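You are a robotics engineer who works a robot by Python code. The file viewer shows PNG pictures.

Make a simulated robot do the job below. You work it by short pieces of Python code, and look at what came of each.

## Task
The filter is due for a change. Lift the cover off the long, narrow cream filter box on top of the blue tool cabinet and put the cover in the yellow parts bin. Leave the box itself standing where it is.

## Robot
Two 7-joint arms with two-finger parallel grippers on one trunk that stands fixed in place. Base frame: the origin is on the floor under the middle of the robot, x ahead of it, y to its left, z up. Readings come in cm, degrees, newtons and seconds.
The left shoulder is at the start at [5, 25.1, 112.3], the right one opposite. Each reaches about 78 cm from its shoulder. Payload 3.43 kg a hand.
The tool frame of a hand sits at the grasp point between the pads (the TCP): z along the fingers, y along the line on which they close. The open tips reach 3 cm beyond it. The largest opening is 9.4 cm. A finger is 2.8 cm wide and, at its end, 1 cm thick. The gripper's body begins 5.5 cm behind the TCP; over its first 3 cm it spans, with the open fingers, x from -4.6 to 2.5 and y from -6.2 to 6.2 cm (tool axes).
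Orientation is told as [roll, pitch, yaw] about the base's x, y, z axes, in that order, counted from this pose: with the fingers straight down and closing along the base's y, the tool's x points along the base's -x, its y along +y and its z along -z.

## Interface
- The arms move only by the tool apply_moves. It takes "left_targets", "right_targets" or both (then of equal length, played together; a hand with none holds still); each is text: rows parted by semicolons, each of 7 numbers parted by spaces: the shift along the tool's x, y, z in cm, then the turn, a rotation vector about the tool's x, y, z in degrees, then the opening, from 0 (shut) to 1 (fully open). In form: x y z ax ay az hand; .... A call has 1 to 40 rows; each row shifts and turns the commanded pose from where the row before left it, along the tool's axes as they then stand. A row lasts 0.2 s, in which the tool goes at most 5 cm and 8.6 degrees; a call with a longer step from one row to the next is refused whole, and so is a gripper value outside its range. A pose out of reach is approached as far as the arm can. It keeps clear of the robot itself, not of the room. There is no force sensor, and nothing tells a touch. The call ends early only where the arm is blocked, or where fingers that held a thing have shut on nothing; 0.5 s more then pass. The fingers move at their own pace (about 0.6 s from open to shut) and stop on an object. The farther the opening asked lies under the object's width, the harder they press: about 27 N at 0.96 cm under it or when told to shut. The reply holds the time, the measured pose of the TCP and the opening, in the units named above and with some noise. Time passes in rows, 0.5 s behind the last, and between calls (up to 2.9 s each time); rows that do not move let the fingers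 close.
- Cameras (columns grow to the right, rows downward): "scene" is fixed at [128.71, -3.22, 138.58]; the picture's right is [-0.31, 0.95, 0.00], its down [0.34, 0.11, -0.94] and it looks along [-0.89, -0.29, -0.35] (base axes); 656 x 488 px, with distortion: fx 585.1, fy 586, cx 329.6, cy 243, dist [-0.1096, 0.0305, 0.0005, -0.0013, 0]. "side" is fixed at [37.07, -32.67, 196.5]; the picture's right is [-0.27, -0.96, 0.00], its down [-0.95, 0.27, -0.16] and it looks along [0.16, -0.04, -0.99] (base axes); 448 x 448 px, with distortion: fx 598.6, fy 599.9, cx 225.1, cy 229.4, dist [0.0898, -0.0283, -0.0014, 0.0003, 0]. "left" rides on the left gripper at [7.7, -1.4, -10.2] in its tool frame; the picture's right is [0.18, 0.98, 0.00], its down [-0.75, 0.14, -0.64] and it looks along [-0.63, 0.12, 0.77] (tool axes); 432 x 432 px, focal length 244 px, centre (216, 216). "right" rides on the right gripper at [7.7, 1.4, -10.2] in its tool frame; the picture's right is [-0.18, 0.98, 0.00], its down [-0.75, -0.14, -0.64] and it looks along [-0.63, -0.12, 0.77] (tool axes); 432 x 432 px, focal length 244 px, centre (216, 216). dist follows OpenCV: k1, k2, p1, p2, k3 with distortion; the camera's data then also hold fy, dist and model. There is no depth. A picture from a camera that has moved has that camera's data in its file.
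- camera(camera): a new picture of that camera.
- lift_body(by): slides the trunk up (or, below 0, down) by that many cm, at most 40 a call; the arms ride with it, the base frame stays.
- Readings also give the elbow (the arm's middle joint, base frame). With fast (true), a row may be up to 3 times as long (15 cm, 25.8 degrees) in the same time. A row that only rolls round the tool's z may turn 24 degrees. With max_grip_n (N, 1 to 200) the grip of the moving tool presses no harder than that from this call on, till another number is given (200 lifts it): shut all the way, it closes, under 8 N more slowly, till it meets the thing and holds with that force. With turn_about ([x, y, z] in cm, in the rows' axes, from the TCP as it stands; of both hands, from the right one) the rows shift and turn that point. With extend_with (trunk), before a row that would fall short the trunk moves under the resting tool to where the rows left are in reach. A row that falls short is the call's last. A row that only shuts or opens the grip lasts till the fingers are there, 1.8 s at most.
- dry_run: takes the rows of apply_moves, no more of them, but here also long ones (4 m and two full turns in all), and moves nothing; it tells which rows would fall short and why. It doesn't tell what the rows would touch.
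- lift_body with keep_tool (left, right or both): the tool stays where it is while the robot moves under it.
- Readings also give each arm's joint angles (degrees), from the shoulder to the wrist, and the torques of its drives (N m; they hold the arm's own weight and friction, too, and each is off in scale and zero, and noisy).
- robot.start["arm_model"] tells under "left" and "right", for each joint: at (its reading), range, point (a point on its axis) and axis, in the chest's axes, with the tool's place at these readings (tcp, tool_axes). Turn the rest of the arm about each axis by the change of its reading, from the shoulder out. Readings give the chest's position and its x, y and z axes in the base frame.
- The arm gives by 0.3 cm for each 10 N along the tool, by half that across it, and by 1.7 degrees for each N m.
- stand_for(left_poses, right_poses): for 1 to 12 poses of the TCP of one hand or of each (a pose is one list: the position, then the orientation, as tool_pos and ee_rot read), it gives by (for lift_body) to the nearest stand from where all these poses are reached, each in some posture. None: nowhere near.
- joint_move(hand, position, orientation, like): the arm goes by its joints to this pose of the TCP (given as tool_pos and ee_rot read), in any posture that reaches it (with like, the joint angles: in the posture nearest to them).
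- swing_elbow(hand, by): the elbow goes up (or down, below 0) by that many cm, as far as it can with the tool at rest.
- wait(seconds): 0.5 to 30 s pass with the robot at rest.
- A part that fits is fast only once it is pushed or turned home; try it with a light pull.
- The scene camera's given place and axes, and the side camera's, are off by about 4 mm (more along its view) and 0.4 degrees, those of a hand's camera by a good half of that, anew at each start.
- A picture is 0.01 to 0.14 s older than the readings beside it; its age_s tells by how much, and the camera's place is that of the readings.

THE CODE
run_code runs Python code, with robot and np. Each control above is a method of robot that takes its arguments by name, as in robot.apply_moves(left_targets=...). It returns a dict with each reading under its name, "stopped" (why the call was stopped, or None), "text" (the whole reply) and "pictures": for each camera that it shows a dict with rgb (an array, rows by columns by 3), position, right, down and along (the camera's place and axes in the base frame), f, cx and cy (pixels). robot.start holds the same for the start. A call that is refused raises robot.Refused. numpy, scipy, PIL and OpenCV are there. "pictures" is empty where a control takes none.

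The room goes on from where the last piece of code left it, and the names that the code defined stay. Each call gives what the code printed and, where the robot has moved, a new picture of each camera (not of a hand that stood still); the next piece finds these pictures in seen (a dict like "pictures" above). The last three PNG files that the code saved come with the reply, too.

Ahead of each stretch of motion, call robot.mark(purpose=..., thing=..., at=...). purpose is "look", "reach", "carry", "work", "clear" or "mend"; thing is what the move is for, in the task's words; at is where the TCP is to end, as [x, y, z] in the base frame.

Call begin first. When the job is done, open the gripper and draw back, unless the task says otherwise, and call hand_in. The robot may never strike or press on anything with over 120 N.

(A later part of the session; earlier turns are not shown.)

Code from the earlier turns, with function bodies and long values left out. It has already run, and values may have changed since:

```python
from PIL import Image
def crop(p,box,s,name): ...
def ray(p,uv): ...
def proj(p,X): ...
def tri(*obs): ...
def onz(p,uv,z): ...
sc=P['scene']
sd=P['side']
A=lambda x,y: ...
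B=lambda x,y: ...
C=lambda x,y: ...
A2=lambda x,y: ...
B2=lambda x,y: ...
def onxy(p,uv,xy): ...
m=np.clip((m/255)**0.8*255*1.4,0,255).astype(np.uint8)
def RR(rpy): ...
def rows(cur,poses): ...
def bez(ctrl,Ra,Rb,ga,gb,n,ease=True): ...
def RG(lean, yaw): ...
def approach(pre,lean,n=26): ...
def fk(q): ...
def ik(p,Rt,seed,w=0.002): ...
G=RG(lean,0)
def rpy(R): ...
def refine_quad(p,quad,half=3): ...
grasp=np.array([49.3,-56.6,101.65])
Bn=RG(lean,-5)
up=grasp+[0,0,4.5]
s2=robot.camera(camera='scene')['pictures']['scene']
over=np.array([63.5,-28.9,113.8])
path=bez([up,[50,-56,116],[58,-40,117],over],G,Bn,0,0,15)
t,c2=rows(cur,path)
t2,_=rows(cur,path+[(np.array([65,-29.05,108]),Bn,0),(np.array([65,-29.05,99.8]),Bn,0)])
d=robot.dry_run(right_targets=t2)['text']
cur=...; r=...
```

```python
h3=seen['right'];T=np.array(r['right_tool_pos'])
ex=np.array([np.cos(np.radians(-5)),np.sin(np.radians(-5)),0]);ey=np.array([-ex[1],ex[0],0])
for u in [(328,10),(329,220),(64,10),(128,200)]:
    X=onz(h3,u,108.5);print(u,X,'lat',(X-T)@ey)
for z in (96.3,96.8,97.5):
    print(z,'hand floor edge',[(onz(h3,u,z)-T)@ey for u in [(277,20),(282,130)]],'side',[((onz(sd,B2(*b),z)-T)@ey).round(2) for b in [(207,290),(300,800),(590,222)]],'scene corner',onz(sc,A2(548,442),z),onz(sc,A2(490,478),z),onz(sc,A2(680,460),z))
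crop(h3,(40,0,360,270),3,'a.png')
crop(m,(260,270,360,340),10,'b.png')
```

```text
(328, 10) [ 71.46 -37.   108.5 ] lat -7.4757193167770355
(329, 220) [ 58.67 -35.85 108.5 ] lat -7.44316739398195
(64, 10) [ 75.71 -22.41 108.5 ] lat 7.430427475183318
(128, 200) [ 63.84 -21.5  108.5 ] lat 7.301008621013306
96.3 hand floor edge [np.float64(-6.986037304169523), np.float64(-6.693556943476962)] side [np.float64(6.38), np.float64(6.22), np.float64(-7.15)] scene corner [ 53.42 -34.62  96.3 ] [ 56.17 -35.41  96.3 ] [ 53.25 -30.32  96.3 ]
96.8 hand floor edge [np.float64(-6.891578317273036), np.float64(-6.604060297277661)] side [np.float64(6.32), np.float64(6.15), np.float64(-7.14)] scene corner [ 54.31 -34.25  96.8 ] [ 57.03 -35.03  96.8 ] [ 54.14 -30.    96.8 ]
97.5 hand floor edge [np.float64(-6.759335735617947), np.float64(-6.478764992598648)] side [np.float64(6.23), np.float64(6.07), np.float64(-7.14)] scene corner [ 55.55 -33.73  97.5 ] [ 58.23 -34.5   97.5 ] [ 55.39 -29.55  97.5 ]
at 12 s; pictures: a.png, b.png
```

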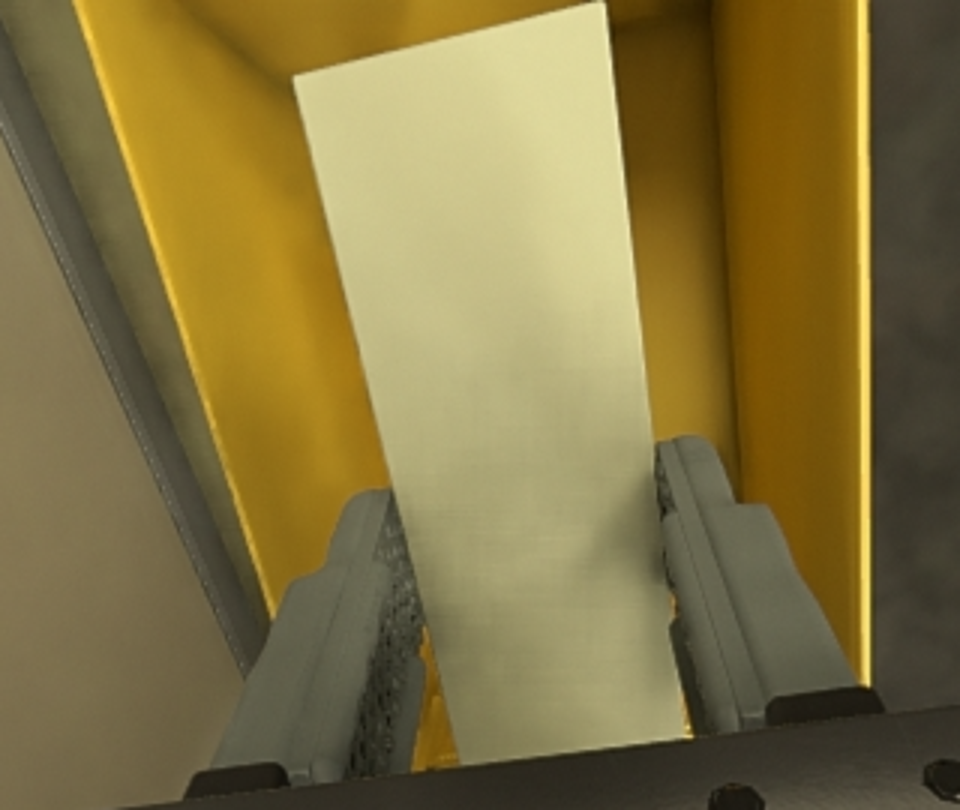

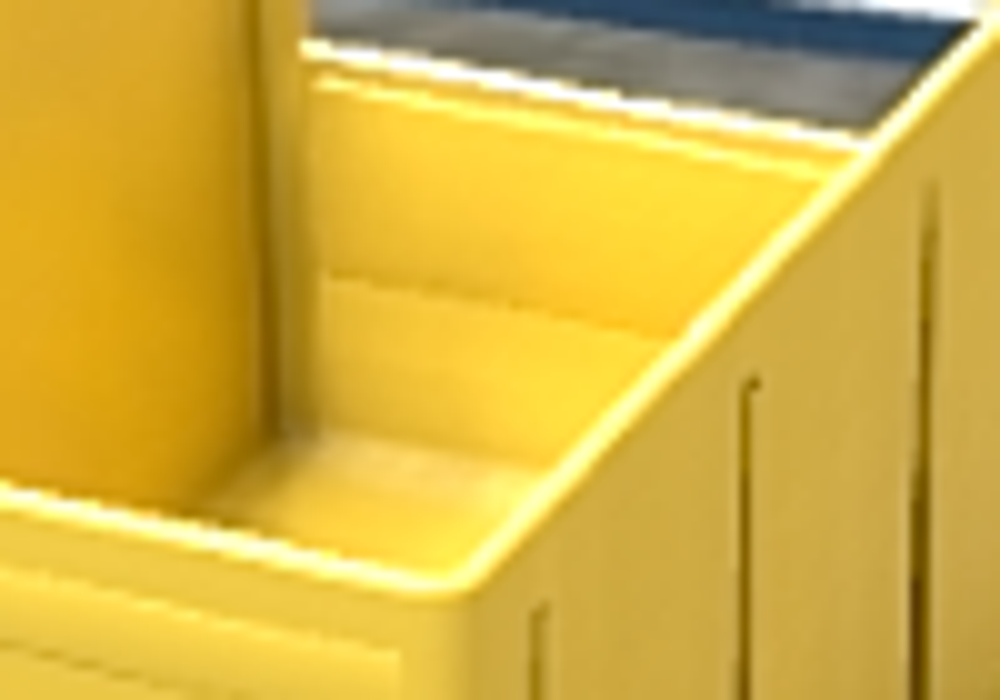

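```python
place=np.array([64.8,-29.06,100.05])
path=bez([over,[64.9,-29.06,110],place],Bn,Bn,0,0,10)
robot.mark(purpose='carry',thing='cover into the yellow parts bin',at=place.tolist())
t,cur=rows(cur,path)
r=robot.apply_moves(right_targets=t);print(r['text'])
```

```text
time_s: 14.2
left_tool_pos: [27.73, -3.42, 127.68]
left_ee_rot: [0.0, 0.0, -0.1]
left_grip_width: 9.39
left_joint angles: [133.6, -1.9, -71.2, 70.9, -50.0, 115.2, -90.4]
left_joint torques: [6.49, 6.2, 4.03, -1.81, -0.11, 0.03, -0.1]
left_elbow: [26.04, 22.23, 133.3]
right_tool_pos: [64.82, -29.12, 100.06]
right_ee_rot: [-0.2, 18.0, 174.9]
right_grip_width: 5.09
right_joint angles: [91.5, 29.0, -79.5, 52.4, -104.1, 83.6, 27.7]
right_joint torques: [22.26, 0.02, 3.43, 0.57, -0.23, -0.25, -0.05]
right_elbow: [32.19, -37.91, 113.43]
right joints allow a turn about the tool's z of: [140.0, -200.0]
trunk travel left (down, up): [-33.8, 9.3]
chest position: [0.0, -0.02, 112.33]
chest axes: [[1.0, 0.0, -0.0001], [0.0, 1.0, 0.0], [0.0001, 0.0, 1.0]]
at 14 s; pictures: scene, right, side
```

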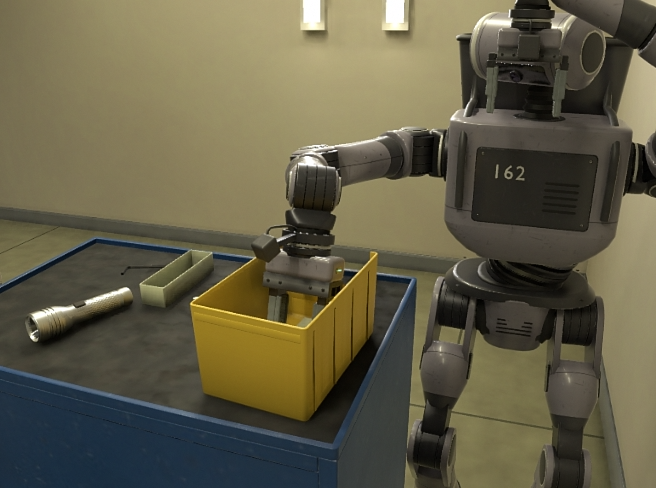

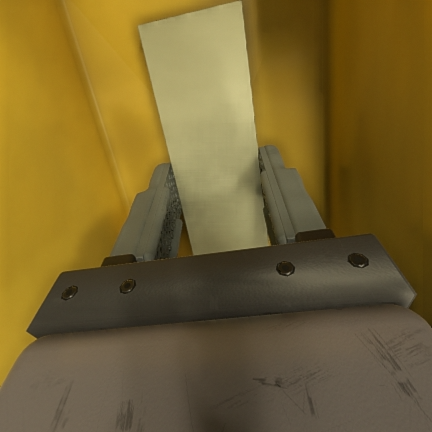

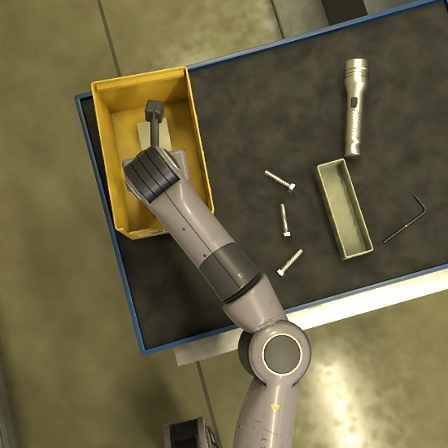

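```python
h4=seen['right']
for z in (95.8,96.2,96.6,97.0):
    print(z,np.array([(onz(h3,u,z)-T)@ey for u in [(277.5,20),(283.7,130)]]),np.array([(onz(h4,u,z)-T)@ey for u in [(327,50),(327,200),(66,5),(122,200)]]))
crop(h4,(40,0,360,270),3,'a.png')
```

```text
95.8 [-7.13 -6.97] [-7.06 -6.98  6.73  7.24]
96.2 [-7.05 -6.9 ] [-6.93 -6.85  6.53  7.03]
96.6 [-6.98 -6.82] [-6.79 -6.71  6.33  6.81]
97.0 [-6.9  -6.75] [-6.65 -6.57  6.13  6.6 ]
at 14 s; pictures: a.png
```

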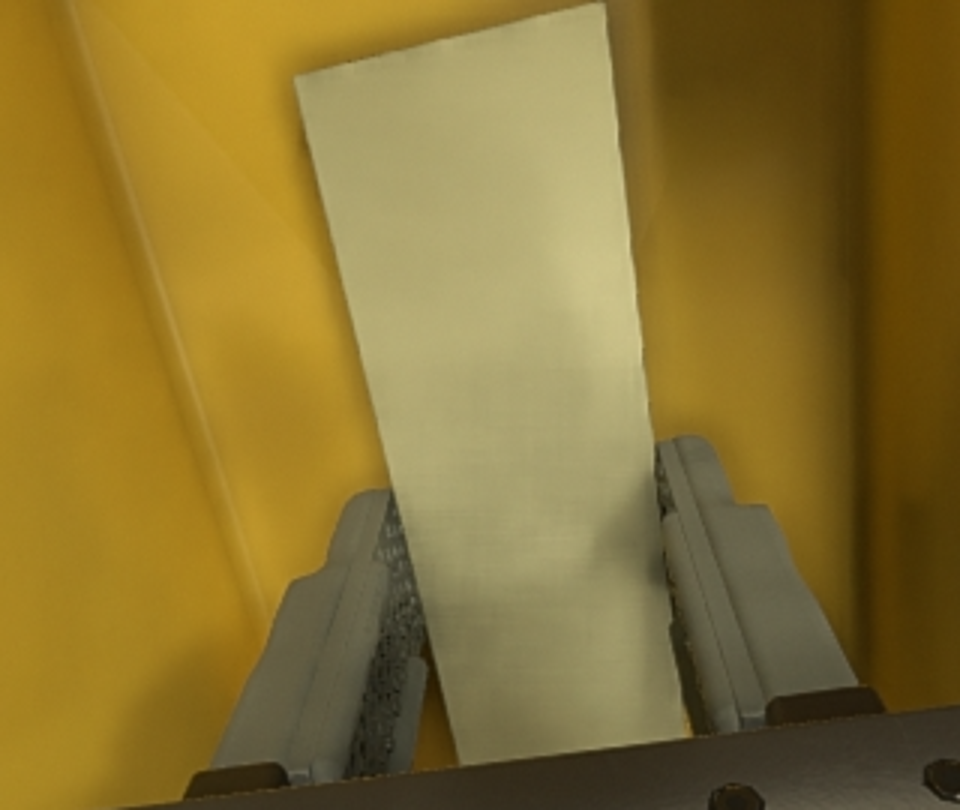

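```python
low=place+[0,0,-0.25];end=np.array([50,-30,120.])
back=bez([low,[64.6,-29.05,112],[62,-28.9,118],end],Bn,Bn,.72,.72,13)
back=[(p,R,.72 if p[2]<114 else 1) for p,R,g in back]
for p,_,g in back: print(p,g)
t,_=rows(cur,[(low,Bn,0),(low,Bn,.72)]+back)
d=robot.dry_run(right_targets=t)['text'];print(d)
if 'would fall short' not in d:
    robot.mark(purpose='clear',thing='cover in the yellow parts bin',at=end.tolist())
    t,cur=rows(cur,[(low,Bn,0),(low,Bn,.72)]+back)
    r=robot.apply_moves(right_targets=t);print(r['text'])
    f=robot.camera(camera='side')['pictures']['side']
    Image.fromarray(np.hstack([sd['rgb'][40:300,60:440],f['rgb'][40:300,60:440]])).resize((1520,520),Image.BICUBIC).save('a.png')
```

```text
[ 64.79 -29.06 100.28] 0.72
[ 64.75 -29.06 101.6 ] 0.72
[ 64.64 -29.05 103.61] 0.72
[ 64.37 -29.05 106.16] 0.72
[ 63.81 -29.05 109.05] 0.72
[ 62.77 -29.08 112.04] 0.72
[ 61.03 -29.15 114.78] 1
[ 58.69 -29.29 116.9 ] 1
[ 56.11 -29.48 118.31] 1
[ 53.71 -29.67 119.17] 1
[ 51.76 -29.84 119.66] 1
[ 50.47 -29.96 119.92] 1
[ 50. -30. 120.] 1
every row is in reach
time_s: 17.9
left_tool_pos: [27.72, -3.44, 127.68]
left_ee_rot: [0.0, 0.0, -0.1]
left_grip_width: 9.39
left_joint angles: [133.7, -1.9, -71.2, 70.7, -49.9, 115.2, -90.4]
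left_joint torques: [6.26, 6.97, 4.16, -1.65, -0.1, -0.01, -0.12]
left_elbow: [26.12, 22.17, 133.41]
right_tool_pos: [50.05, -29.93, 120.03]
right_ee_rot: [-0.1, 18.0, 174.9]
right_grip_width: 9.38
right_joint angles: [119.7, 45.0, -84.2, 80.9, -85.0, 106.0, 41.6]
right_joint torques: [16.7, -1.99, 3.92, -2.47, -0.2, -0.13, -0.04]
right_elbow: [24.4, -44.89, 123.55]
right joints allow a turn about the tool's z of: [130.0, -210.0]
trunk travel left (down, up): [-33.8, 9.3]
chest position: [0.09, -0.09, 112.22]
chest axes: [[1.0, 0.0, 0.0], [0.0, 1.0, 0.0001], [0.0, -0.0001, 1.0]]
at 18 s; pictures: scene, right, side, a.png
```

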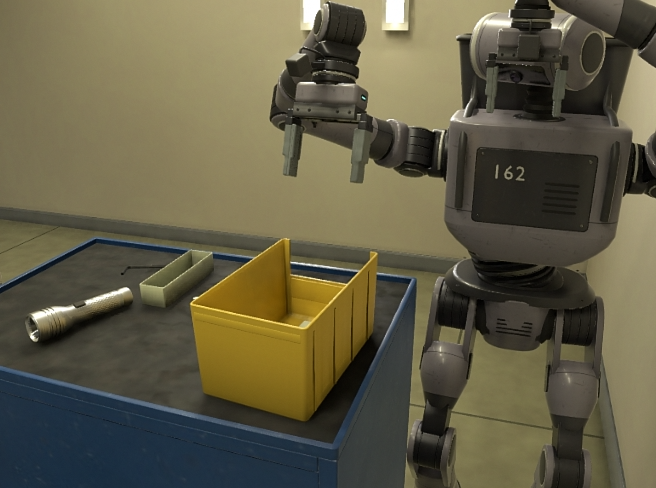

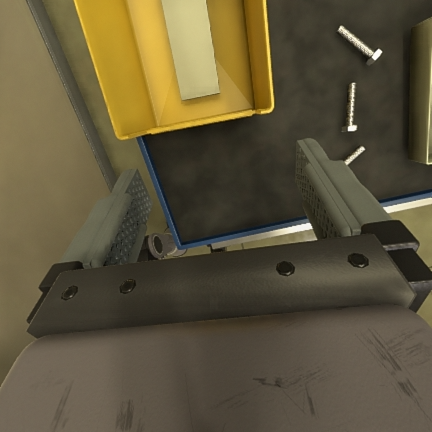

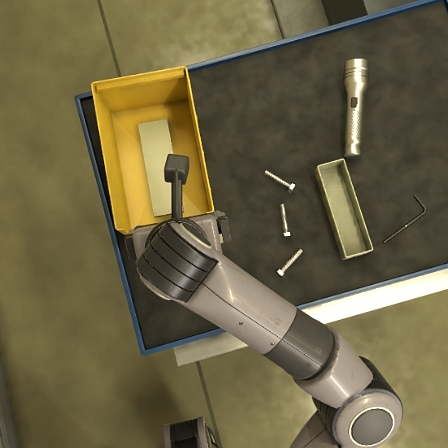

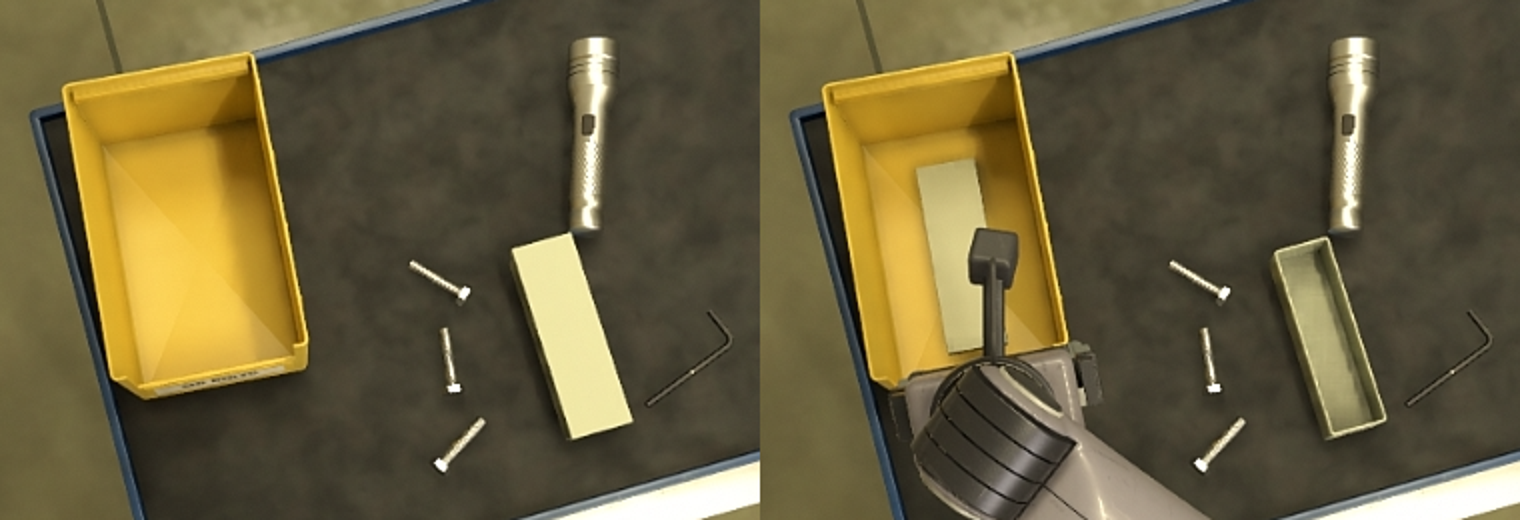

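Request:
hand_in()

```text
Handed in.
```

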